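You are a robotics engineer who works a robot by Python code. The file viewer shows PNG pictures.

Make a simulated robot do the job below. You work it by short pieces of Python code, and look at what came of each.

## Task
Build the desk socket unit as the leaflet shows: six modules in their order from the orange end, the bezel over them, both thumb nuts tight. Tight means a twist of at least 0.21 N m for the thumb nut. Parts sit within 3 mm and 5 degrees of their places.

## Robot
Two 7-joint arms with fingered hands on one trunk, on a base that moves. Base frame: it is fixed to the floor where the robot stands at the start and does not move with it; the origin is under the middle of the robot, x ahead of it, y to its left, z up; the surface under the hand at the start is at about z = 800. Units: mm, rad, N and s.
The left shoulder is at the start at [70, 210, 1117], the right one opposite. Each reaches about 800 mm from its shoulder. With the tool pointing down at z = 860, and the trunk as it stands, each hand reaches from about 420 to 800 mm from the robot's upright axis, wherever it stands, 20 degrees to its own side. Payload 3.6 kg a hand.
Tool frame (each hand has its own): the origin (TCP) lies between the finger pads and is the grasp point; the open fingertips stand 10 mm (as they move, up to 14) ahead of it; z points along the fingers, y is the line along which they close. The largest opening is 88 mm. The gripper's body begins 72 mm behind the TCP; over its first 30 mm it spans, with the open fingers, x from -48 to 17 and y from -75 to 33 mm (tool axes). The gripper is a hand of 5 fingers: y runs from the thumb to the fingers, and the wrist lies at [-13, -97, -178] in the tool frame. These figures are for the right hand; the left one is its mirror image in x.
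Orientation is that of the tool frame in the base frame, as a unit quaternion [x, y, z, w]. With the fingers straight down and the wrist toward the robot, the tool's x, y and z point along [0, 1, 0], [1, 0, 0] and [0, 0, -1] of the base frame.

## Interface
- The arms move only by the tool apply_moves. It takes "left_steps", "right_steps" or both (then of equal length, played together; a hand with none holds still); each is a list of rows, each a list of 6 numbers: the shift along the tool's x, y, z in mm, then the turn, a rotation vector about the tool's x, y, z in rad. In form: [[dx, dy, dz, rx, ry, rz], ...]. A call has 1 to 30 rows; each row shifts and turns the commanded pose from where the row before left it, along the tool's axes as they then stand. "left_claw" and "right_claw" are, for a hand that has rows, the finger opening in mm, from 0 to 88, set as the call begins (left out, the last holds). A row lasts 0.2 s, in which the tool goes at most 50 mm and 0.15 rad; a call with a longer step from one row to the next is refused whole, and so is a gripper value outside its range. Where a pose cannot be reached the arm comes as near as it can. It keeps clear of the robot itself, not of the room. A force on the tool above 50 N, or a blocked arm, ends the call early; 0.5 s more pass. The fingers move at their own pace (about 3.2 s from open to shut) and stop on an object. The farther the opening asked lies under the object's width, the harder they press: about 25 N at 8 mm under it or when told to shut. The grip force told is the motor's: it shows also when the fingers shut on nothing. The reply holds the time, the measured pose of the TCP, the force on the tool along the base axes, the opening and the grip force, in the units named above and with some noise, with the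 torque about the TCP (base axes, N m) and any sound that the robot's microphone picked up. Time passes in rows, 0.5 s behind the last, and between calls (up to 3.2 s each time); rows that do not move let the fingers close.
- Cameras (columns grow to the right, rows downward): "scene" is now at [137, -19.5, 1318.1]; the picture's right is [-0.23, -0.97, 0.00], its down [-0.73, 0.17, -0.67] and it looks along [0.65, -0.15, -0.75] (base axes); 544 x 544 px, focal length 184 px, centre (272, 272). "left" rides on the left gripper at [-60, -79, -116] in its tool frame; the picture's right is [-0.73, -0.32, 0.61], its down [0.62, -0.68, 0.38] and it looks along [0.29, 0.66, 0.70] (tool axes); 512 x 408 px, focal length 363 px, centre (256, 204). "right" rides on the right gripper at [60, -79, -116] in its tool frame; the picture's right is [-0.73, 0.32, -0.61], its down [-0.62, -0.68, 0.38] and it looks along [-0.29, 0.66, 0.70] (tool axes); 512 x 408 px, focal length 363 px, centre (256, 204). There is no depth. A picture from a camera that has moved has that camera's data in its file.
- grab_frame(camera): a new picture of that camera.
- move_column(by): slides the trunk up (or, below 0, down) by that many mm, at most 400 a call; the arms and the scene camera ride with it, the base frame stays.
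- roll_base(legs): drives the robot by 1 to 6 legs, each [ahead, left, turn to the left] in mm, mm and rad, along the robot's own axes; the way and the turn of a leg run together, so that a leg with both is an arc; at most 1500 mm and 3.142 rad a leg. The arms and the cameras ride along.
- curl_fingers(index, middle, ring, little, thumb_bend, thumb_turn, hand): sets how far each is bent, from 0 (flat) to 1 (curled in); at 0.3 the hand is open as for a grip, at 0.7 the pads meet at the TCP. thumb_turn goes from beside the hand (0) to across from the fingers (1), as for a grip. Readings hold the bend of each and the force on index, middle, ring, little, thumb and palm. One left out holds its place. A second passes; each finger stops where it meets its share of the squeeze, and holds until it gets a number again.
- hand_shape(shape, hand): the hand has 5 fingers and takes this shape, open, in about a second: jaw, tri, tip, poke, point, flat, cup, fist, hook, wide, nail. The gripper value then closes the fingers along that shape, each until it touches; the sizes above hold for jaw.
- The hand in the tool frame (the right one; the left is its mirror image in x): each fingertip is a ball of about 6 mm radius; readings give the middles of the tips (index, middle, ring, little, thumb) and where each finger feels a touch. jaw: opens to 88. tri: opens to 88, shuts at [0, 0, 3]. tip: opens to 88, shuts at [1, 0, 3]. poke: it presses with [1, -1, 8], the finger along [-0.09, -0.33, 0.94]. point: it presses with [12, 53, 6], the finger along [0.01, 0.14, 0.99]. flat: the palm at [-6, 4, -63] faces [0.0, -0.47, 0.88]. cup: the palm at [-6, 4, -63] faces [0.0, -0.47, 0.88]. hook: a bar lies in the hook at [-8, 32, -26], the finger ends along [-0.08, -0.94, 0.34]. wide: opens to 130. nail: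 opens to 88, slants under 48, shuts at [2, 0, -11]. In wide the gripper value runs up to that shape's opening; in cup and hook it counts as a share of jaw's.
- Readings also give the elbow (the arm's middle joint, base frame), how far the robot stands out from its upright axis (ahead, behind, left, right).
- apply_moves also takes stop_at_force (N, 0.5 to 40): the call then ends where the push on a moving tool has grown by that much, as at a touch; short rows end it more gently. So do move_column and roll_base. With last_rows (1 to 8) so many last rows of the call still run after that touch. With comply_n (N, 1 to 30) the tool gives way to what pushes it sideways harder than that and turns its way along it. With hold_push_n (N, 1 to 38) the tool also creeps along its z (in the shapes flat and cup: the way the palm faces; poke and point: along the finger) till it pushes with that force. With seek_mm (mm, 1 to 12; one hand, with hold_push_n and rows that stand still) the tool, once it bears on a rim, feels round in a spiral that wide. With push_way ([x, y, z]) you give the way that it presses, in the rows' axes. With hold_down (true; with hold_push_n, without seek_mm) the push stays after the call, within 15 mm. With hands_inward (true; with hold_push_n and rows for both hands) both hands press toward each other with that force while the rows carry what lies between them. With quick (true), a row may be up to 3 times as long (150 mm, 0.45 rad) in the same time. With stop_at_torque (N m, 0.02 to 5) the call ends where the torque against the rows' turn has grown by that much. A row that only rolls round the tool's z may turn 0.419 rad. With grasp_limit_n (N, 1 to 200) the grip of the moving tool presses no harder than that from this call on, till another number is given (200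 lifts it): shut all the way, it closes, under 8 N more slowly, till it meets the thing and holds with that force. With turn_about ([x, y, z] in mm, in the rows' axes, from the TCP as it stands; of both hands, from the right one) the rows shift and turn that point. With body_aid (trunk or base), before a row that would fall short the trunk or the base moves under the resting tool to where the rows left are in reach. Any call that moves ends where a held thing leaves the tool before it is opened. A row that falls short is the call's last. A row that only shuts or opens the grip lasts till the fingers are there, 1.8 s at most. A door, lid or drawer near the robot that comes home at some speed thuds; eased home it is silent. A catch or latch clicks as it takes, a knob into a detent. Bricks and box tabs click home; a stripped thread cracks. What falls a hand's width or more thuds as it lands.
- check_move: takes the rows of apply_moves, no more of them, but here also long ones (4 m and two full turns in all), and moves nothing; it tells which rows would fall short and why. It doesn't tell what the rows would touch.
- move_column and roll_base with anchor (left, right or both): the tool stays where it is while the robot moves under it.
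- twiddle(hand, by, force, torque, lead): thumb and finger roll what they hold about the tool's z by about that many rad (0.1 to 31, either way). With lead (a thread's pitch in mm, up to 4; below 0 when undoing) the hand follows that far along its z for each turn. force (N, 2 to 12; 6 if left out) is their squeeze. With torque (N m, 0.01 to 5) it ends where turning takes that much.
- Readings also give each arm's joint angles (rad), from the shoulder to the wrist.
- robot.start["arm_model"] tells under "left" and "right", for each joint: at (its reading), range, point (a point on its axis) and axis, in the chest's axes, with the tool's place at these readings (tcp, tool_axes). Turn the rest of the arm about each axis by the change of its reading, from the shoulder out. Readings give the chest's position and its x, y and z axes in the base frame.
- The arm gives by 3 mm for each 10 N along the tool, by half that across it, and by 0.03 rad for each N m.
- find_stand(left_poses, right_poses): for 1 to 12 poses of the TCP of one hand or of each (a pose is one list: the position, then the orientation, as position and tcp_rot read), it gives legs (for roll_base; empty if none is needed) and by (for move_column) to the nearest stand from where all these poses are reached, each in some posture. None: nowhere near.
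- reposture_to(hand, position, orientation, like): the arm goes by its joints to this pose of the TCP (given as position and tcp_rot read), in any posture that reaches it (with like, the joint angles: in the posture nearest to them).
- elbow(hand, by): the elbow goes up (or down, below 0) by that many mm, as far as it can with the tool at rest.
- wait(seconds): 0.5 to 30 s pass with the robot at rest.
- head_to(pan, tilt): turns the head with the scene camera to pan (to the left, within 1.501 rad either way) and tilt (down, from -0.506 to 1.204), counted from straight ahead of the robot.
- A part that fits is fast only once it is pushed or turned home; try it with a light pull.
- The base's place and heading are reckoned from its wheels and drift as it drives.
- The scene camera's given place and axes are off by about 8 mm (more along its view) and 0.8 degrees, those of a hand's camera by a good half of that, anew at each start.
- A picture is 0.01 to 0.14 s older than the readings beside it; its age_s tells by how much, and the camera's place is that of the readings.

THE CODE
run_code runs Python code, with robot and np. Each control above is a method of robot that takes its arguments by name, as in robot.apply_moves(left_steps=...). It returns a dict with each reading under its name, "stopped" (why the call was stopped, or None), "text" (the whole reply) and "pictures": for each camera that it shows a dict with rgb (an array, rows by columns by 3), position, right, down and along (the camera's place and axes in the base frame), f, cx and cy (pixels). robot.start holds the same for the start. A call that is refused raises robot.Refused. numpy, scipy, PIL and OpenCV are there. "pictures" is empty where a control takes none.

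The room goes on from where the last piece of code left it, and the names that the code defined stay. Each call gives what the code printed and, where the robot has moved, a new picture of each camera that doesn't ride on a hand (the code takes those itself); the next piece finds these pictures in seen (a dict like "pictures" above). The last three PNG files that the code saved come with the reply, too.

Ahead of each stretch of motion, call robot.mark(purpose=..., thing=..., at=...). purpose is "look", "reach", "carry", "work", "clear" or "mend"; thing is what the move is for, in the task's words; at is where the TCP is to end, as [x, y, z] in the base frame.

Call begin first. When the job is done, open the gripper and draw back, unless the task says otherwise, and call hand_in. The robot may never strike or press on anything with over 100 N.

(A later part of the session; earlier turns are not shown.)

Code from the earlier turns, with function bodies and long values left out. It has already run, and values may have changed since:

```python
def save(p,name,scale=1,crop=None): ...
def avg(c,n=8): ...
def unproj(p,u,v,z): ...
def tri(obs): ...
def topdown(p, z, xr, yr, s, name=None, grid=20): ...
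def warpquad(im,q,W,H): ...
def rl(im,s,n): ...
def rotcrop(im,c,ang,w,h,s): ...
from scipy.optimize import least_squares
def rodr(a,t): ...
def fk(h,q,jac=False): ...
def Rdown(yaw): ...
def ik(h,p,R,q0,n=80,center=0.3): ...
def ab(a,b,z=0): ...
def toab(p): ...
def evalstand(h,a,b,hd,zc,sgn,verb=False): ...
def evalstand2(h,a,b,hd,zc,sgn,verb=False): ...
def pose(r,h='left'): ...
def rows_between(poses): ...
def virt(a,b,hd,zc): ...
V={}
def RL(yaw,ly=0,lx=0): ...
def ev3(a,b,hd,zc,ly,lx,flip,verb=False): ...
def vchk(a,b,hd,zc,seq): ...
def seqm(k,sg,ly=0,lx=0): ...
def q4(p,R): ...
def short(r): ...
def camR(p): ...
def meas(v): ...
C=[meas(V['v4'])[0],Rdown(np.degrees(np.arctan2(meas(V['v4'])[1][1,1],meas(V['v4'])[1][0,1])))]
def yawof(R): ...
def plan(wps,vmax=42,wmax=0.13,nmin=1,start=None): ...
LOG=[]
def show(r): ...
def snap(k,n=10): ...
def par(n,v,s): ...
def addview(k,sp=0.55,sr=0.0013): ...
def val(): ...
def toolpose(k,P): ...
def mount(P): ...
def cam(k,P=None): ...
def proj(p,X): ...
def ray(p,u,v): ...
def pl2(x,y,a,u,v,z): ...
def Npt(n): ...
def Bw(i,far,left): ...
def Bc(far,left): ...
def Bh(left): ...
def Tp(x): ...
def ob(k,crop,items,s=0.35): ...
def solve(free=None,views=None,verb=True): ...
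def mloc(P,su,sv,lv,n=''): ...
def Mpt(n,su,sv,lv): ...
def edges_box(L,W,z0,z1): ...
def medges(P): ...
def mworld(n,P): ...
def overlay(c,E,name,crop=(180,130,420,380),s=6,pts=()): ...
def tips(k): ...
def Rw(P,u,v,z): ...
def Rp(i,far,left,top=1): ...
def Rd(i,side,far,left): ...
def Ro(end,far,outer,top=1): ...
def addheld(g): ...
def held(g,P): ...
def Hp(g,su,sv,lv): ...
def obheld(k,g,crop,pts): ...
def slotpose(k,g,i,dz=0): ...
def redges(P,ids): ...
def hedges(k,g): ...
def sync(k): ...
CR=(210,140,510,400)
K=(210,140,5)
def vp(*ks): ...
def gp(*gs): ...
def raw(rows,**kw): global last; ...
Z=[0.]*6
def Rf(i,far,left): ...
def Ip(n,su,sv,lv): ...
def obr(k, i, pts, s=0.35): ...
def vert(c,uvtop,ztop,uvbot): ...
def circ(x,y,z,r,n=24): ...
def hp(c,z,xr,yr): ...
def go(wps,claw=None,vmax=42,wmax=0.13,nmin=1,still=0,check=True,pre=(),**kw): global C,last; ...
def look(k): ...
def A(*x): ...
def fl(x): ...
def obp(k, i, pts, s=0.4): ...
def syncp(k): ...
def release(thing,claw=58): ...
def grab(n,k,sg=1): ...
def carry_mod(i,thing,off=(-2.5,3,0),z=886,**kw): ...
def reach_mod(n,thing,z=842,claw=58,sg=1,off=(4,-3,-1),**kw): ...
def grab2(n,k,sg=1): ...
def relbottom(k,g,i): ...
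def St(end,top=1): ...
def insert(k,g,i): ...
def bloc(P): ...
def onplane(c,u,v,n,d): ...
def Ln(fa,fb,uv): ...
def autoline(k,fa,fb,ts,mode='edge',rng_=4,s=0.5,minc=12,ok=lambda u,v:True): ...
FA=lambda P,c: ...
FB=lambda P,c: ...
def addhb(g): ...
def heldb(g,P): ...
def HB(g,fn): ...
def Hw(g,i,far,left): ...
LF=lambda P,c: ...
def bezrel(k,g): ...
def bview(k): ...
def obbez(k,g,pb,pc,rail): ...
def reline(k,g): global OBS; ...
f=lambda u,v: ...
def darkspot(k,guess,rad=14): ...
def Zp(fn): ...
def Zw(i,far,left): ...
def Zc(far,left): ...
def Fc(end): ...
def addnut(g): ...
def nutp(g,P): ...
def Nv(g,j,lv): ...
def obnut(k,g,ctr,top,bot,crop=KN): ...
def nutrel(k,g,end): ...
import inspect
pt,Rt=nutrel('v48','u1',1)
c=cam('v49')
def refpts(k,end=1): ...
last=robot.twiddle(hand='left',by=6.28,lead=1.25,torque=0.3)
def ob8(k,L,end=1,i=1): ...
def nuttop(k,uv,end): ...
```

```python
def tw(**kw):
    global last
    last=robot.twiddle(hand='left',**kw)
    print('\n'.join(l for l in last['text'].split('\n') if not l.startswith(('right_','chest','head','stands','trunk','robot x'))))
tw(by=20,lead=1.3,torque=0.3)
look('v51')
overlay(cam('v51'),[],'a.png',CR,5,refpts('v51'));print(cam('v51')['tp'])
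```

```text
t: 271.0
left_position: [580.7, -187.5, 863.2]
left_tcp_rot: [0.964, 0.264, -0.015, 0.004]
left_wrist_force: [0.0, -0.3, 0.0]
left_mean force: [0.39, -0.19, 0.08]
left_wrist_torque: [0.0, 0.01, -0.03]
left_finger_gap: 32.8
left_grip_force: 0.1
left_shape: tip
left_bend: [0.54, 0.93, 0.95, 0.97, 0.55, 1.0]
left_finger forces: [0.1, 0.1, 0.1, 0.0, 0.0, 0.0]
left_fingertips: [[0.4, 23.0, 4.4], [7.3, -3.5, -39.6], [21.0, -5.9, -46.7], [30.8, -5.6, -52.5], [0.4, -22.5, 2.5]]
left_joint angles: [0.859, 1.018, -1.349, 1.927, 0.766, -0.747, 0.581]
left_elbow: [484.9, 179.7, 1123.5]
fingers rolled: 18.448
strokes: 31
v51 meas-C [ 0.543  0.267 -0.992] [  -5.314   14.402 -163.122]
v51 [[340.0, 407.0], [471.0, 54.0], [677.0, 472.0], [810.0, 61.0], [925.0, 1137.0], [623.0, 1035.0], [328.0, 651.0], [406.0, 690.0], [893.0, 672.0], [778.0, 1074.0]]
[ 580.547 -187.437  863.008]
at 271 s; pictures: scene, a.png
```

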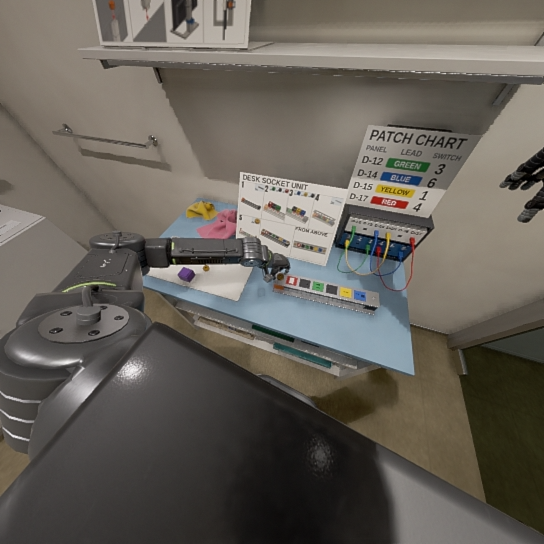

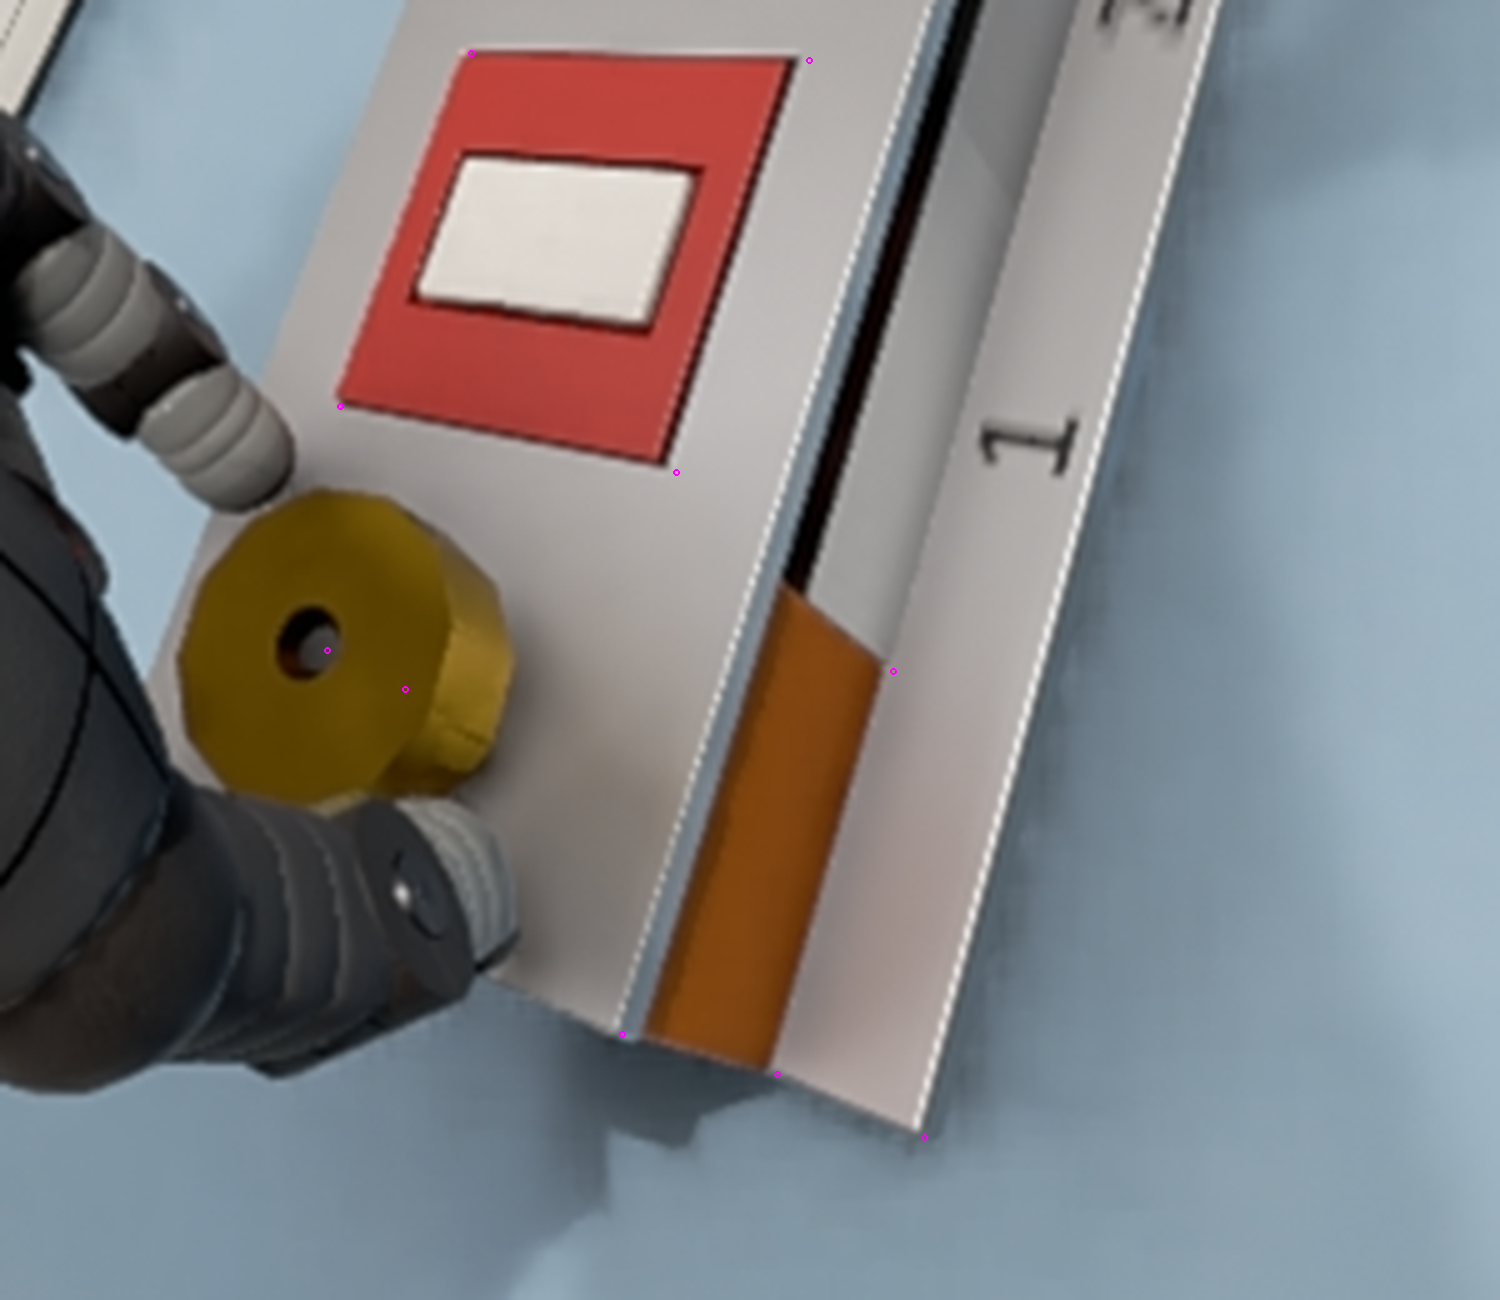

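```python
print({k:v for k,v in last.items() if k not in ('text','pictures') and not k.startswith('right')})
print(last['text'][-400:])
ob8('v51',[(338,401),(465,51),(668,466),(799,57),(919,1133),(617,1033),(884,662),(769,1071)])
nuttop('v51',A(210+309/5,140+643/5),1)
print(yawof(cam('v51')['tR']),cam('v51')['tR'][:,2])
overlay(cam('v51'),[],'b.png',(230,225,350,335),10,[])
```

```text
{'stopped': None, 't': 271.0, 'left_position': [580.7, -187.5, 863.2], 'left_tcp_rot': [0.964, 0.264, -0.015, 0.004], 'left_wrist_force': [0.0, -0.3, 0.0], 'left_mean force': [0.39, -0.19, 0.08], 'left_wrist_torque': [0.0, 0.01, -0.03], 'left_finger_gap': 32.8, 'left_grip_force': 0.1, 'left_shape': 'tip', 'left_bend': [0.54, 0.93, 0.95, 0.97, 0.55, 1.0], 'left_finger forces': [0.1, 0.1, 0.1, 0.0, 0.0, 0.0], 'left_fingertips': [[0.4, 23.0, 4.4], [7.3, -3.5, -39.6], [21.0, -5.9, -46.7], [30.8, -5.6, -52.5], [0.4, -22.5, 2.5]], 'left_joint angles': [0.859, 1.018, -1.349, 1.927, 0.766, -0.747, 0.581], 'left_elbow': [484.9, 179.7, 1123.5], 'trunk travel left (down, up)': [-775.0, 165.0], 'robot x, y, heading': [69.8, -113.9, -0.509], 'stands out': [597.0, 267.0, 527.0, 497.0], 'chest position': [74.2, -113.9, 1238.6], 'chest axes': [[0.8716, -0.4903, -0.0026], [0.4903, 0.8716, -0.0001], [0.0023, -0.0011, 1.0]], 'head pan, tilt': [0.45, 0.948], 'fingers rolled': 18.448, 'strokes': 31}
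-1.696, 1.829, -1.655, 1.414, -2.182]
right_elbow: [79.3, -611.3, 1353.9]
trunk travel left (down, up): [-775.0, 165.0]
robot x, y, heading: [69.8, -113.9, -0.509]
stands out: [597.0, 267.0, 527.0, 497.0]
chest position: [74.2, -113.9, 1238.6]
chest axes: [[0.8716, -0.4903, -0.0026], [0.4903, 0.8716, -0.0001], [0.0023, -0.0011, 1.0]]
head pan, tilt: [0.45, 0.948]
fingers rolled: 18.448
strokes: 31
rms 0.78 outl []
v51p0=-0.42±0.10 v51p1=0.26±0.10 v51p2=-0.53±0.23 v51r0=0.0004±0.0012 v51r1=-0.0000±0.0012 v51r2=0.0000±0.0008
v51 nut top z [861.699] res px [ 0.177 -0.353] tcp [ 580.125 -187.174  862.474] stud in tool [-0.786 -0.6    0.799]
-59.33945604830014 [-0.026 -0.015 -1.   ]
at 271 s; pictures: b.png
```

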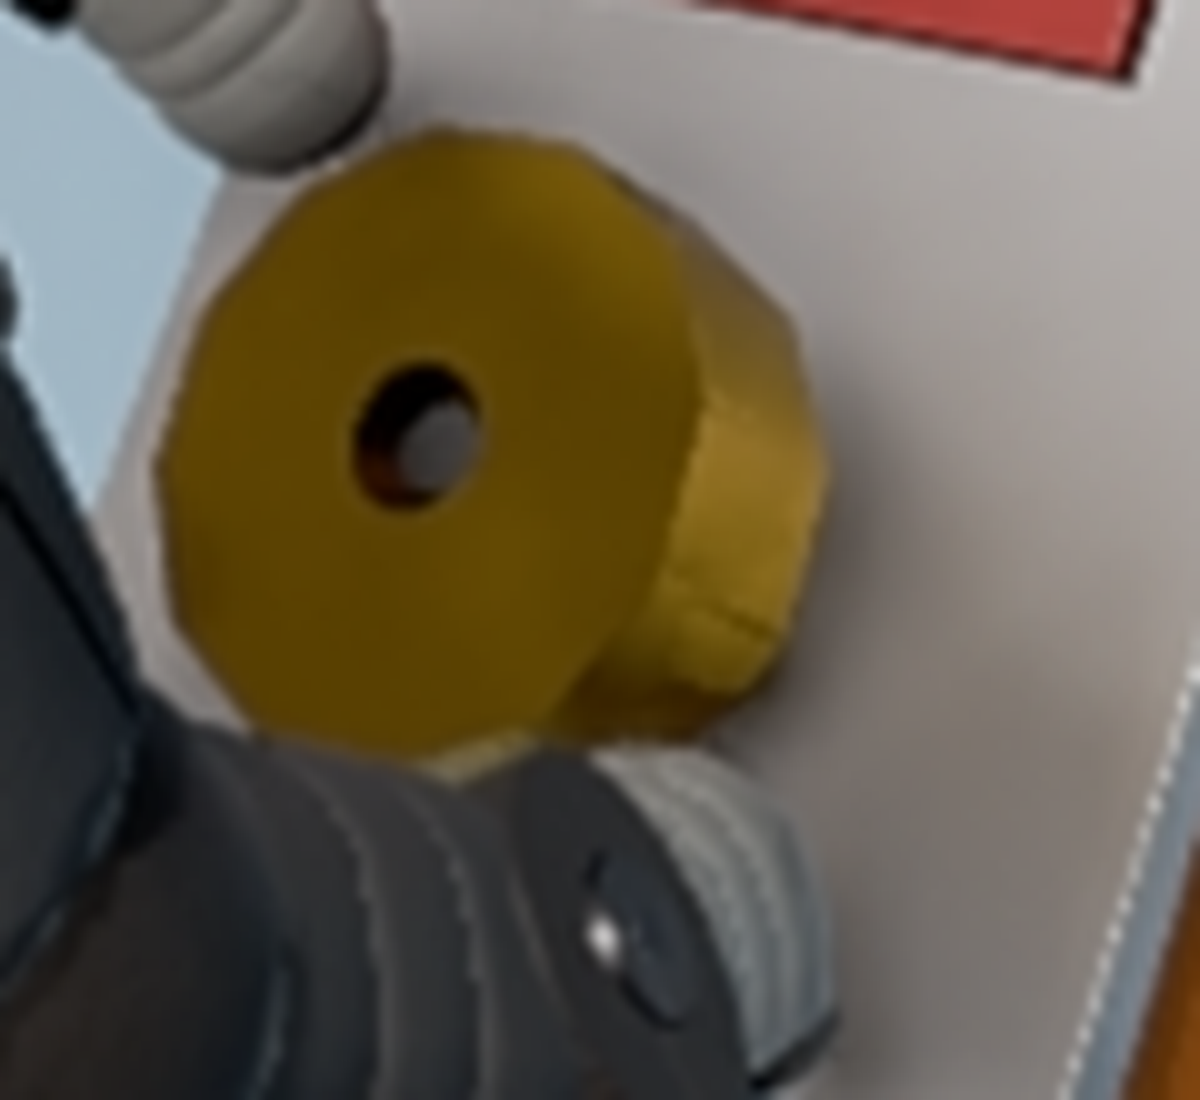

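```python
P=val();c=cam('v51');s=Rw(P,0,P['sv'],861.7)
vs=[(440,127),(575,143),(668,240),(700,395),(665,570),(252,735),(175,630),(155,470),(200,318),(305,190)]
an=[]
for u_,v_ in vs:
    X=unproj(c,230+u_/10,225+v_/10,861.7)-s;an.append(np.arctan2(X[1],X[0]));print(np.degrees(an[-1]).round(1)%30,np.hypot(*X[:2]).round(2))
ph=np.degrees(np.angle(np.mean(np.exp(12j*np.array(an))))/12);print('vertex',ph%30,'flat',(ph+15)%30)
sync('v51')
for y0 in(-20,-35,-50):
    pl=plan([(A(s[0],s[1],859.0),Rdown(y0))],10,0.13,1,start=[C[0].copy(),C[1].copy()])
    rows=rows_between(pl)+[[0,0,0,0,0,0.15]]*12
    print(y0,len(rows),robot.check_move(left_steps=rows)['text'][:300])
```

```text
1.0999999999999943 13.67
0.5999999999999943 13.74
1.5 13.56
1.5999999999999943 13.42
1.6999999999999886 13.88
29.5 14.24
2.700000000000003 14.15
2.0 14.01
3.1000000000000014 13.93
1.8999999999999986 13.75
vertex 1.5569132776151717 flat 16.556913277615173
-20 20 every row is in reach
left fingertips at the last pose, as now bent (base frame): [[567.0, -207.0, 856.0], [587.0, -189.0, 900.0], [600.0, -194.0, 907.0], [608.0, -199.0, 913.0], [592.0, -168.0, 857.0]]
-35 18 every row is in reach
left fingertips at the last pose, as now bent (base frame): [[562.0, -203.0, 856.0], [586.0, -191.0, 900.0], [597.0, -199.0, 907.0], [604.0, -206.0, 913.0], [596.0, -172.0, 857.0]]
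-50 15 every row is in reach
left fingertips at the last pose, as now bent (base frame): [[559.0, -198.0, 856.0], [585.0, -192.0, 900.0], [594.0, -203.0, 907.0], [598.0, -212.0, 913.0], [600.0, -177.0, 857.0]]
at 271 s; pictures: scene
```

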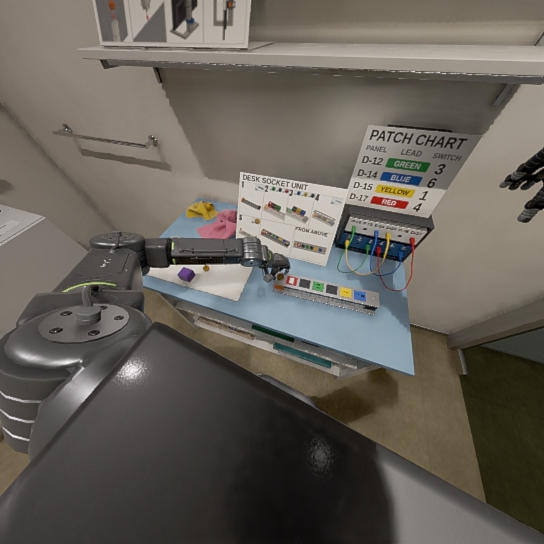

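```python
Rg=Rdown(-43.4);pg=A(s[0],s[1],859.3)-Rg@A(0,-0.8,0)
robot.mark(purpose='work',thing='thumb nut',at=[float(x) for x in pg])
go([(pg,Rg)],vmax=5,wmax=0.1)
raw([Z,Z,Z],left_claw=10)
print(last.get('left_mean force'),[ (k,v) for k,v in last.items() if 'mean' in k])
look('v52')
overlay(cam('v52'),[],'a.png',CR,5,refpts('v52'));print(cam('v52')['tp'])
```

```text
5 rows t 272.5 stop None p [ 580.3 -187.8  860.2] yaw -43.48 z [ 0.004 -0.    -1.   ] dev [ 0.597 -0.179  0.9  ] F [-1.0, 0.7, 0.6] T [-0.04, 0.0, 0.0] gap 32.4 grip 0.1 ff [0.0, 0.0, 0.0, 0.0, 0.0, 0.1]
    {"left joints allow a turn about the tool's z of": [3.316, -0.524]}
t 273.9 stop None p [ 580.4 -188.1  859.1] yaw -43.48 z [ 0.003 -0.001 -1.   ] dev [ 0.697 -0.479 -0.2  ] F [-1.1, 0.2, -0.6] T [-0.03, 0.0, 0.0] gap 19.1 grip 25.5 ff [23.8, 0.0, 0.0, 0.1, 23.7, 0.0]
    {'left_mean force': [-0.19, -0.47, -0.11], 'left_touch': [[-0.4, 13.6, 2.8], None, None, None, [0.4, -13.9, 1.6]], 'right_mean force': [0.1, -0.12, 0.1], "left joints allow a turn about the tool's z of": [3.316, -0.524]}
[-0.19, -0.47, -0.11] [('left_mean force', [-0.19, -0.47, -0.11]), ('right_mean force', [0.1, -0.12, 0.1])]
v52 meas-C [ 0.1   -0.146  0.143] [-0.73  -4.809 -2.47 ]
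v52 [[387.0, 367.0], [605.0, 10.0], [690.0, 539.0], [947.0, 116.0], [810.0, 1215.0], [493.0, 1093.0], [294.0, 646.0], [378.0, 683.0], [906.0, 746.0], [687.0, 1108.0]]
[ 579.804 -187.767  859.443]
at 274 s; pictures: scene, a.png
```

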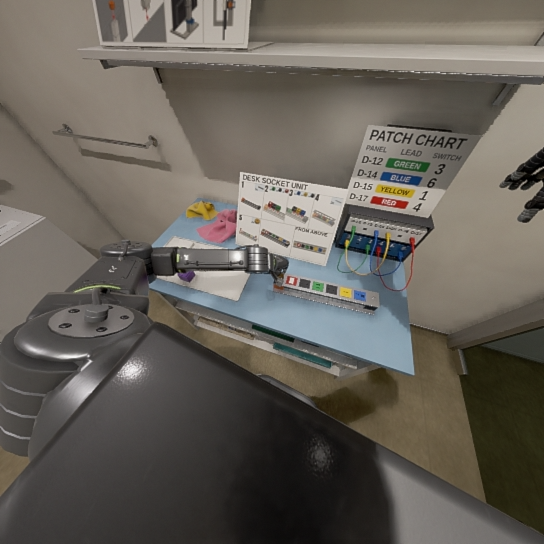

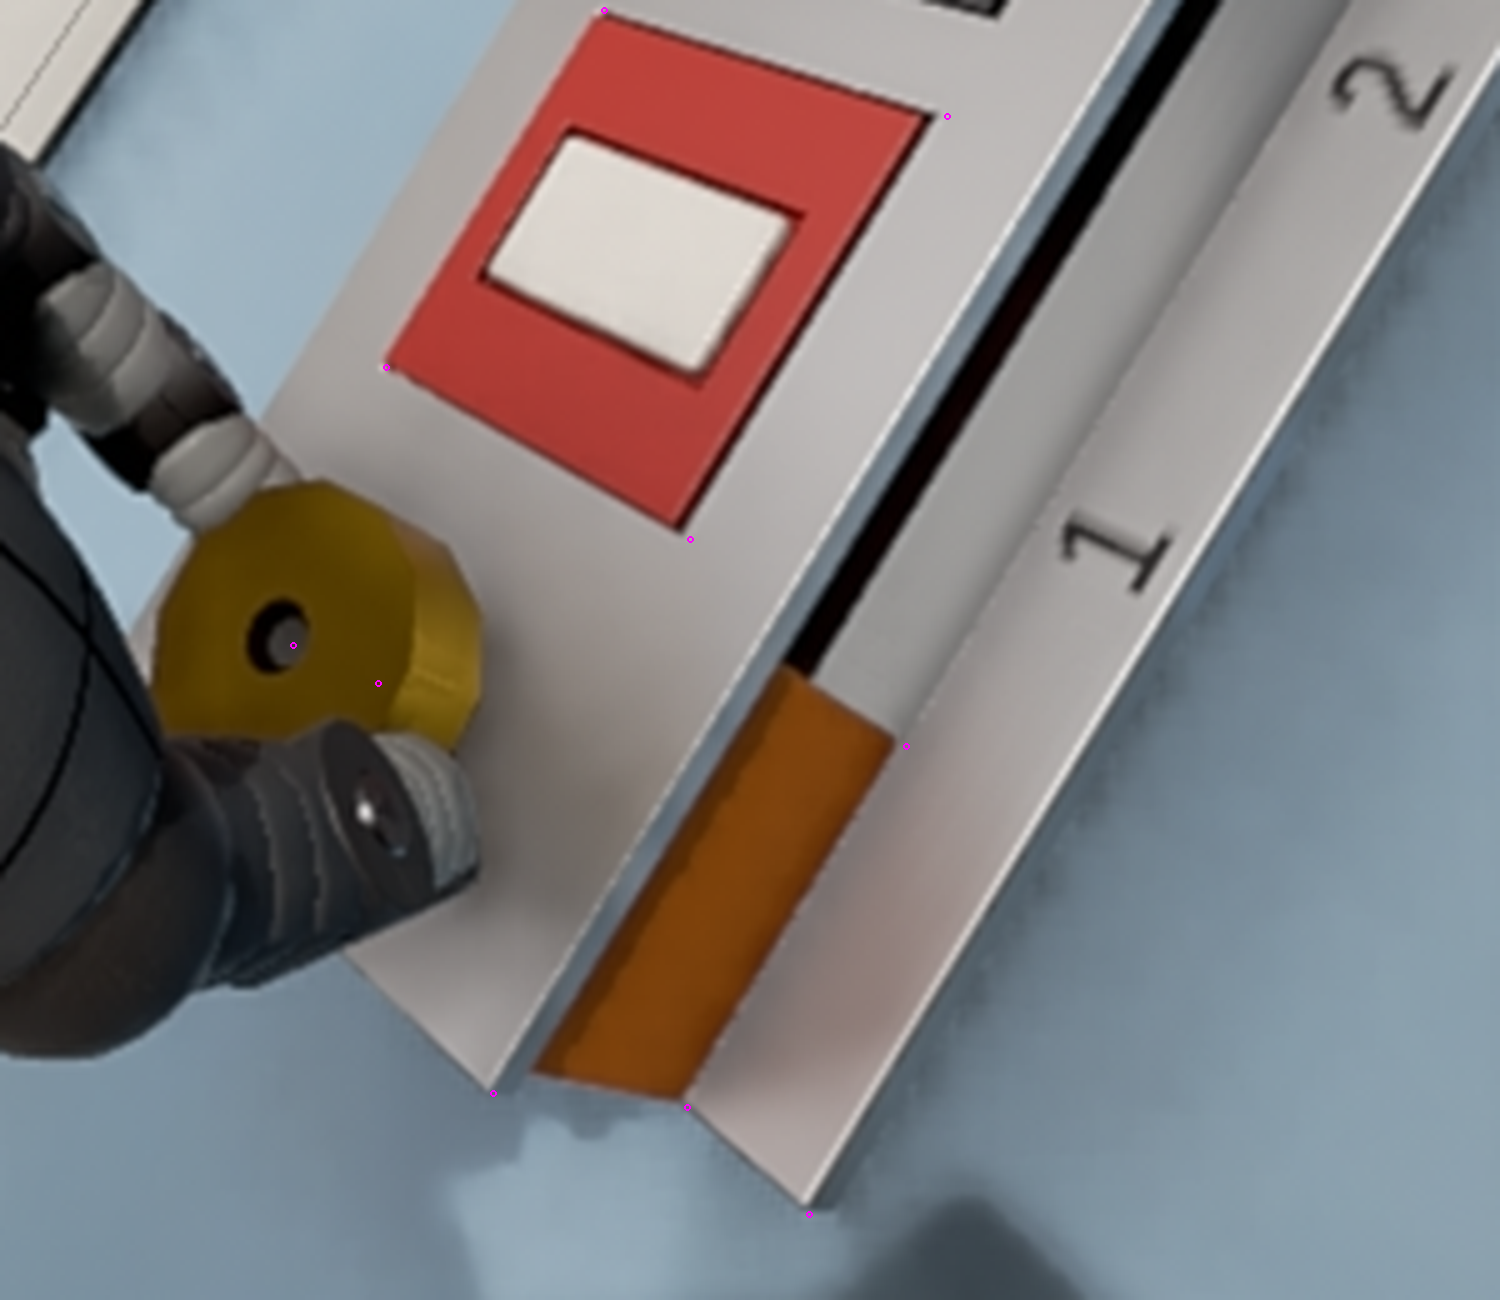

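```python
rows=[[0,0,0,0,0,0.03]]*30
print(robot.check_move(left_steps=rows)['text'][:100])
raw(rows,stop_at_torque=0.27,turn_about=[0,-0.6,0])
look('v53')
overlay(cam('v53'),[],'a.png',CR,5,refpts('v53'));print(cam('v53')['tp'])
print({k:v for k,v in V['v53'].items() if k not in('rgb',)}.keys())
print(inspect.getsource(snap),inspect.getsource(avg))
```

```text
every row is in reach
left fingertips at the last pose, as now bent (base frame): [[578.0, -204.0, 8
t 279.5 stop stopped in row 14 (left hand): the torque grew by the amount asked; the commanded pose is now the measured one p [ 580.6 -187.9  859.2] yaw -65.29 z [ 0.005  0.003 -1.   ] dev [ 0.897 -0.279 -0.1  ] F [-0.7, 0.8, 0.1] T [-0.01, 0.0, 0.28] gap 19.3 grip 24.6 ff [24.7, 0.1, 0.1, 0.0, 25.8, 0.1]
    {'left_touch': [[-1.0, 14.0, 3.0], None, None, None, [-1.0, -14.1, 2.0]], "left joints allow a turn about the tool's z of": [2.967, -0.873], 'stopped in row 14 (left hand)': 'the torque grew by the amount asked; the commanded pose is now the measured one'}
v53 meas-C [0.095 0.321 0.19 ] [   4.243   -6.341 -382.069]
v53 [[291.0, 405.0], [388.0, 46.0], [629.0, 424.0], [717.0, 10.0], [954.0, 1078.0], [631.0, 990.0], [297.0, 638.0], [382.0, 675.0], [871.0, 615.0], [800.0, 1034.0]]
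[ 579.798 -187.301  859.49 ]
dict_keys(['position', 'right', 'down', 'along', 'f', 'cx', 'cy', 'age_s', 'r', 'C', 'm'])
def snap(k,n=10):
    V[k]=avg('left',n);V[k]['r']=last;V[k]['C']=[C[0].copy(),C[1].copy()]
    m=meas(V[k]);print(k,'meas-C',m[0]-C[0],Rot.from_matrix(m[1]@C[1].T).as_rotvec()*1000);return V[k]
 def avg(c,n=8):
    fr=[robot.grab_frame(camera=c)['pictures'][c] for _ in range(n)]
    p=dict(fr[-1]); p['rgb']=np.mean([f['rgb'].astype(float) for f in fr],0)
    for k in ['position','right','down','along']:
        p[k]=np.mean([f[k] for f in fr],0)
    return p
at 279 s; pictures: scene, a.png
```

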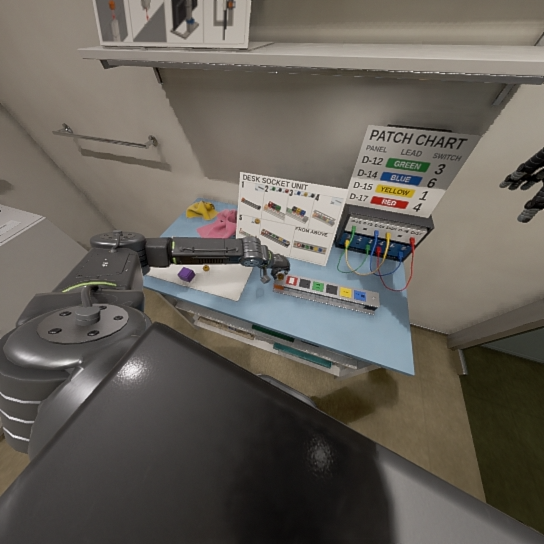

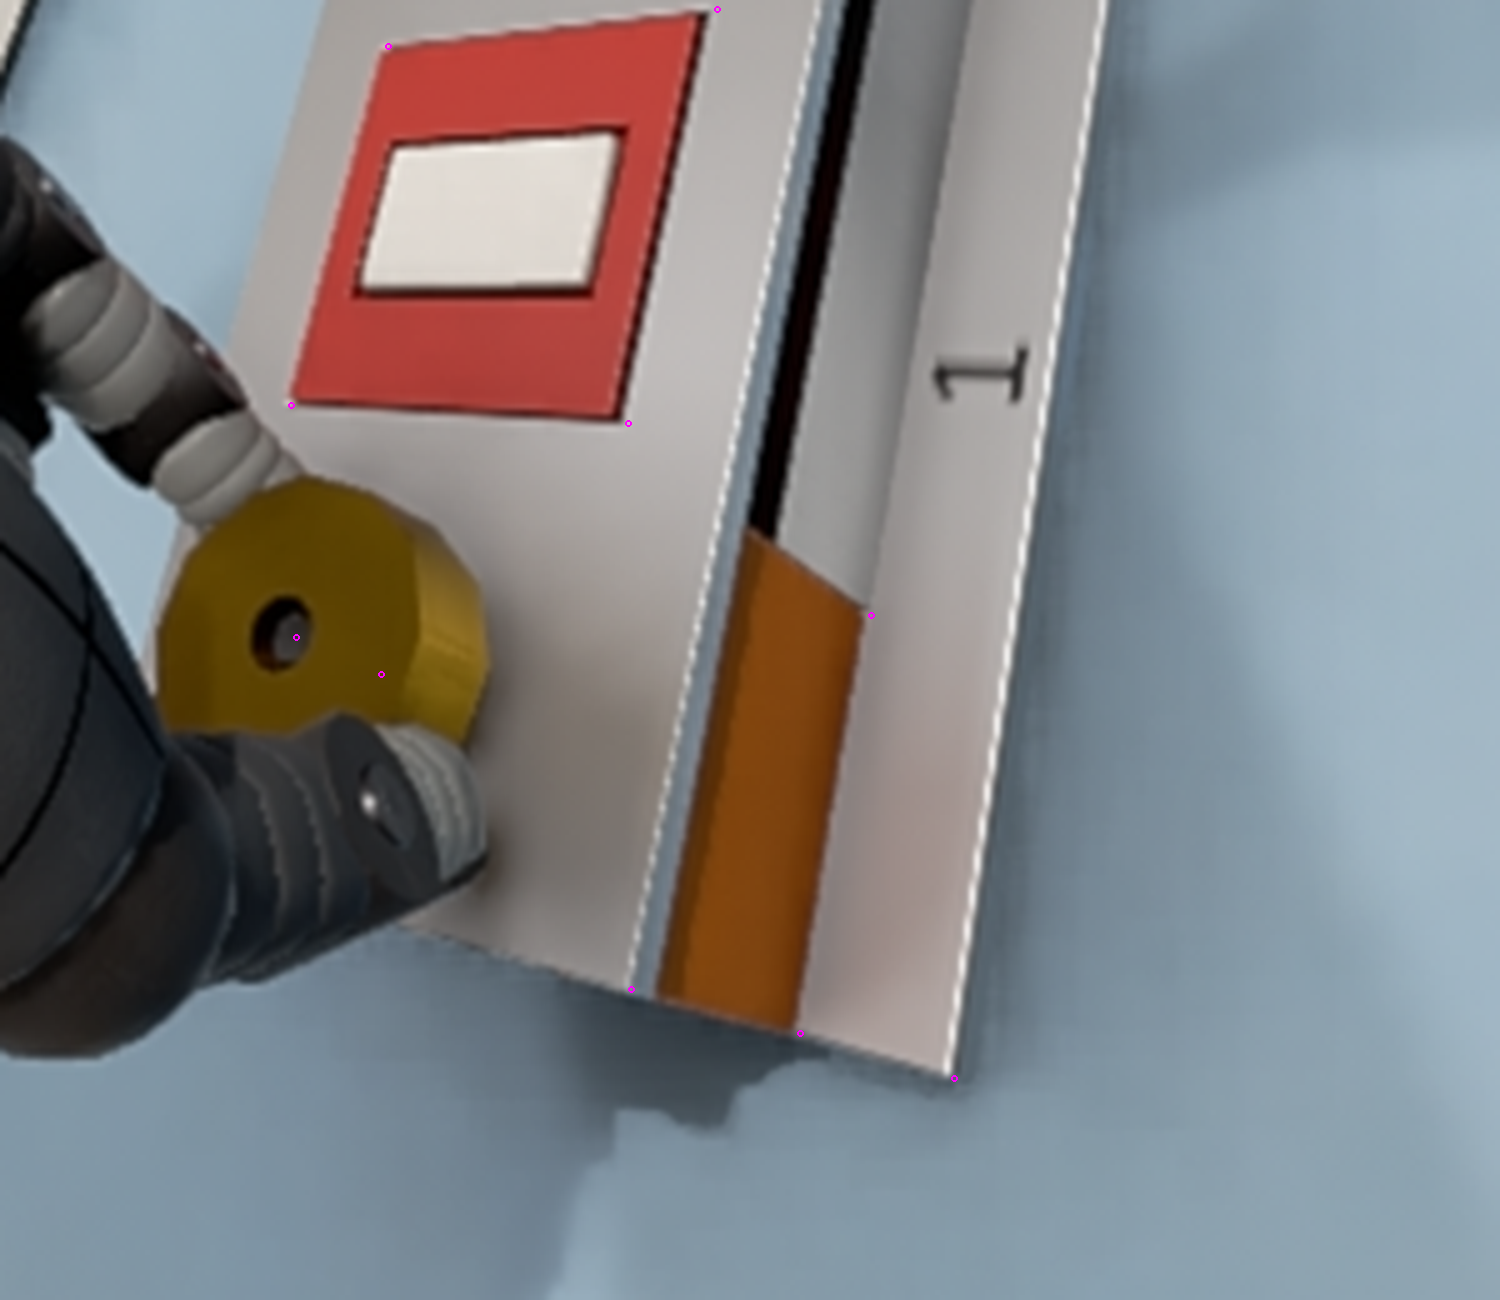

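```python
def tq(n=12):
    rs=[robot.grab_frame(camera='left') for _ in range(n)]
    if 'left_wrist_torque' not in rs[0]:print(rs[0].keys());return
    T=np.array([r['left_wrist_torque'] for r in rs]);F=np.array([r['left_wrist_force'] for r in rs]);print('t',rs[0]['t'],rs[-1]['t'],'T',T.mean(0),T.std(0),'F',F.mean(0))
tq()
ob8('v53',[(290,401),(384,47),(621,422),(708,12),(948,1076),(630,989),(864,609),(793,1031)])
nuttop('v53',A(210+282/5,140+633/5),1)
P=val();print(Npt('n1')(P,None))
```

```text
dict_keys(['stopped', 'text', 'taken', 'pictures'])
rms 0.85 outl []
v53p0=-0.39±0.11 v53p1=0.21±0.10 v53p2=-0.06±0.23 v53r0=0.0002±0.0012 v53r1=-0.0001±0.0012 v53r2=0.0005±0.0008
v53 nut top z [861.54] res px [ 0.137 -0.312] tcp [ 579.412 -187.092  859.432] stud in tool [-0.239 -0.14  -2.11 ]
[673.799 115.615 818.368]
at 279 s; pictures: none, as the robot has not moved
```

```python
S7=avg('scene',10);save(S7,'a.png',5,(130,160,420,340))
for l in LOG[-12:]:print(l[0][0].round(1),round(yawof(l[0][1]),1))
sync('v53');P=val();n1=Npt('n1')(P,None);sd=Rw(P,0,-P['sv'],P['sh']);print(sd)
def chk(wps,extra=[]):
    rows=rows_between([(C[0],C[1])]+wps)+extra
    return robot.check_move(left_steps=rows)['text'][:500]
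for yn in(-27,-57):
  for ys in(-30,-45,-57):
    print(yn,ys,chk([(C[0]+[0,0,40],C[1]),(n1+[0,0,70],Rdown(yn)),(n1+[0,0,-2],Rdown(yn)),(n1+[0,0,80],Rdown(yn)),(A(560,-200,905),Rdown((yn+ys)/2)),(sd+[0,0,40],Rdown(ys)),(sd,Rdown(ys))],[[0,0,0,0,0,0.15]]*8).split('\n')[0])
```

```text
[ 525.1 -345.6  860.9] -18.7
[ 524.2 -344.9  860.4] -19.2
[ 525.3 -345.1  847.5] -19.0
[ 525.3 -345.1  849.3] -19.0
[573.7  73.1 856. ] -19.0
[574.1  74.2 833.4] -108.0
[575.4  74.7 816.8] -108.0
[ 579.1 -187.1  900. ] -50.0
[ 580.  -187.7  877.7] -50.0
[ 580.  -187.7  868.7] -50.0
[ 580.  -187.7  864. ] -50.0
[ 579.7 -187.6  859.3] -43.4
[ 470.672 -502.687  860.127]
-27 -30 every row is in reach
-27 -45 every row is in reach
-27 -57 every row is in reach
-57 -30 every row is in reach
-57 -45 every row is in reach
-57 -57 every row is in reach
at 279 s; pictures: scene, a.png
```

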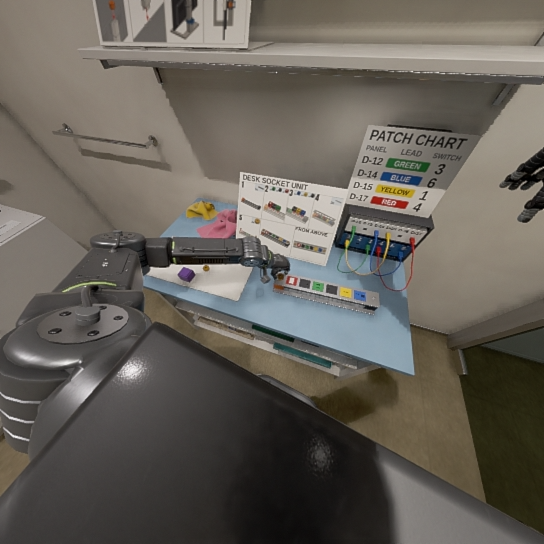

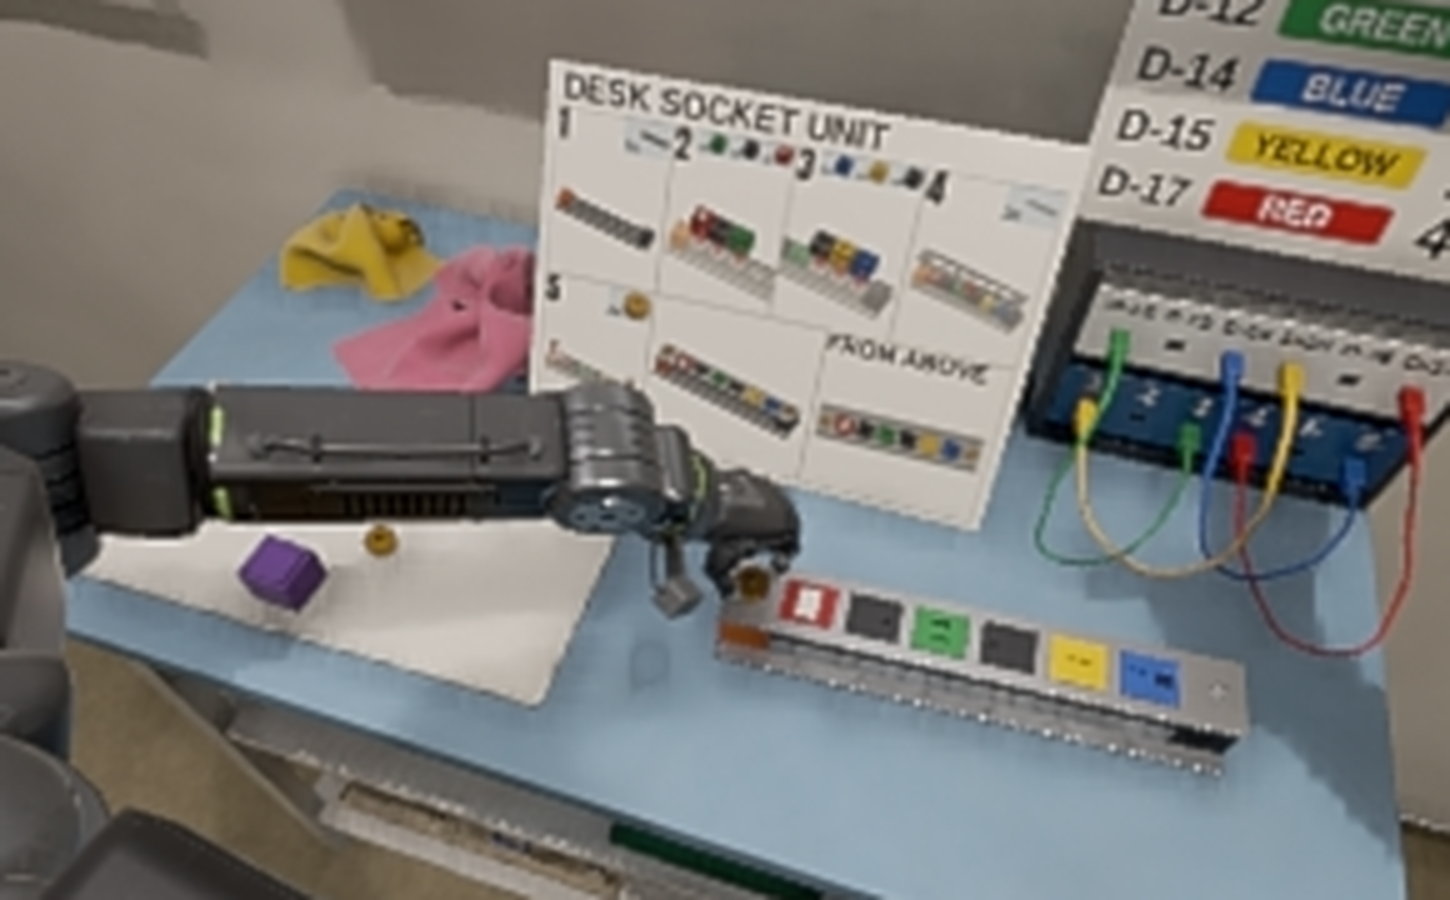

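```python
print(P['L'],P['W'],P['H'],P['hred'],P['zt'])
for yn in(-27,-57,-87):
    R=Rdown(yn);p=n1-[0,0,2]
    print(yn,[(R.T@(rodr([0,0,1],np.radians(P['purplea']))@mloc(P,a,b,1,'purple')+[P['purplex'],P['purpley'],P['zt']]-p)).round().tolist() for a in(1,-1) for b in(1,-1)])
```

```text
44.73190599875412 41.94353672485014 33.8083964314137 4.525363785946673 806.2731424149277
-27 [[70.0, -43.0, -24.0], [25.0, -41.0, -24.0], [68.0, -85.0, -24.0], [24.0, -83.0, -24.0]]
-57 [[39.0, -72.0, -24.0], [1.0, -48.0, -24.0], [17.0, -107.0, -24.0], [-21.0, -84.0, -24.0]]
-87 [[-2.0, -82.0, -24.0], [-23.0, -42.0, -24.0], [-39.0, -101.0, -24.0], [-60.0, -62.0, -24.0]]
at 279 s; pictures: none, as the robot has not moved
```

```python
sync('v53')
R7=Rdown(-27);ph_=n1+[0,0,15]-R7@A(0,-0.8,0)
robot.mark(purpose='clear',thing='thumb nut',at=[579.4,-187.1,880.0])
raw([Z],left_claw=40)
robot.mark(purpose='reach',thing='second thumb nut',at=[float(x) for x in n1-[0,0,2]])
go([(C[0]+[0,2,24],C[1]),(A(600,-110,900),Rdown(-54)),(A(652,70,885),Rdown(-33)),(ph_+[0,0,14],R7),(ph_,R7)])
look('v54');c=cam('v54')
overlay(c,[],'a.png',CR,5,[n1]);save(V['v54'],'b.png',2,(0,0,512,408))
print(proj(c,n1))
```

```text
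t 281.1 stop None p [ 580.6 -188.1  859.4] yaw -65.76 z [ 0.005  0.003 -1.   ] dev [ 1.188 -1.008 -0.032] F [-0.3, 0.8, 0.1] T [0.04, 0.0, 0.0] gap 39.8 grip 0.1 ff [0.1, 0.1, 0.0, 0.0, 0.1, 0.1]
    {'left_mean force': [-0.33, 0.21, -0.1], 'right_mean force': [-0.06, 0.02, 0.14], "left joints allow a turn about the tool's z of": [2.967, -0.873]}
11 rows t 284.6 stop None p [678.2 114.3 834.2] yaw -27.74 z [-0.002 -0.004 -1.   ] dev [ 3.688 -0.951  0.832] F [-0.4, -0.1, 0.1] T [0.02, -0.03, 0.03] gap 39.7 grip 0.1 ff [0.0, 0.0, 0.0, 0.0, 0.0, 0.0]
    {"left joints allow a turn about the tool's z of": [0.0, 0.0]}
v54 meas-C [ 3.864 -1.498  1.071] [ -1.772   0.939 -12.853]
[295.007 285.575]
at 285 s; pictures: scene, a.png, b.png
```

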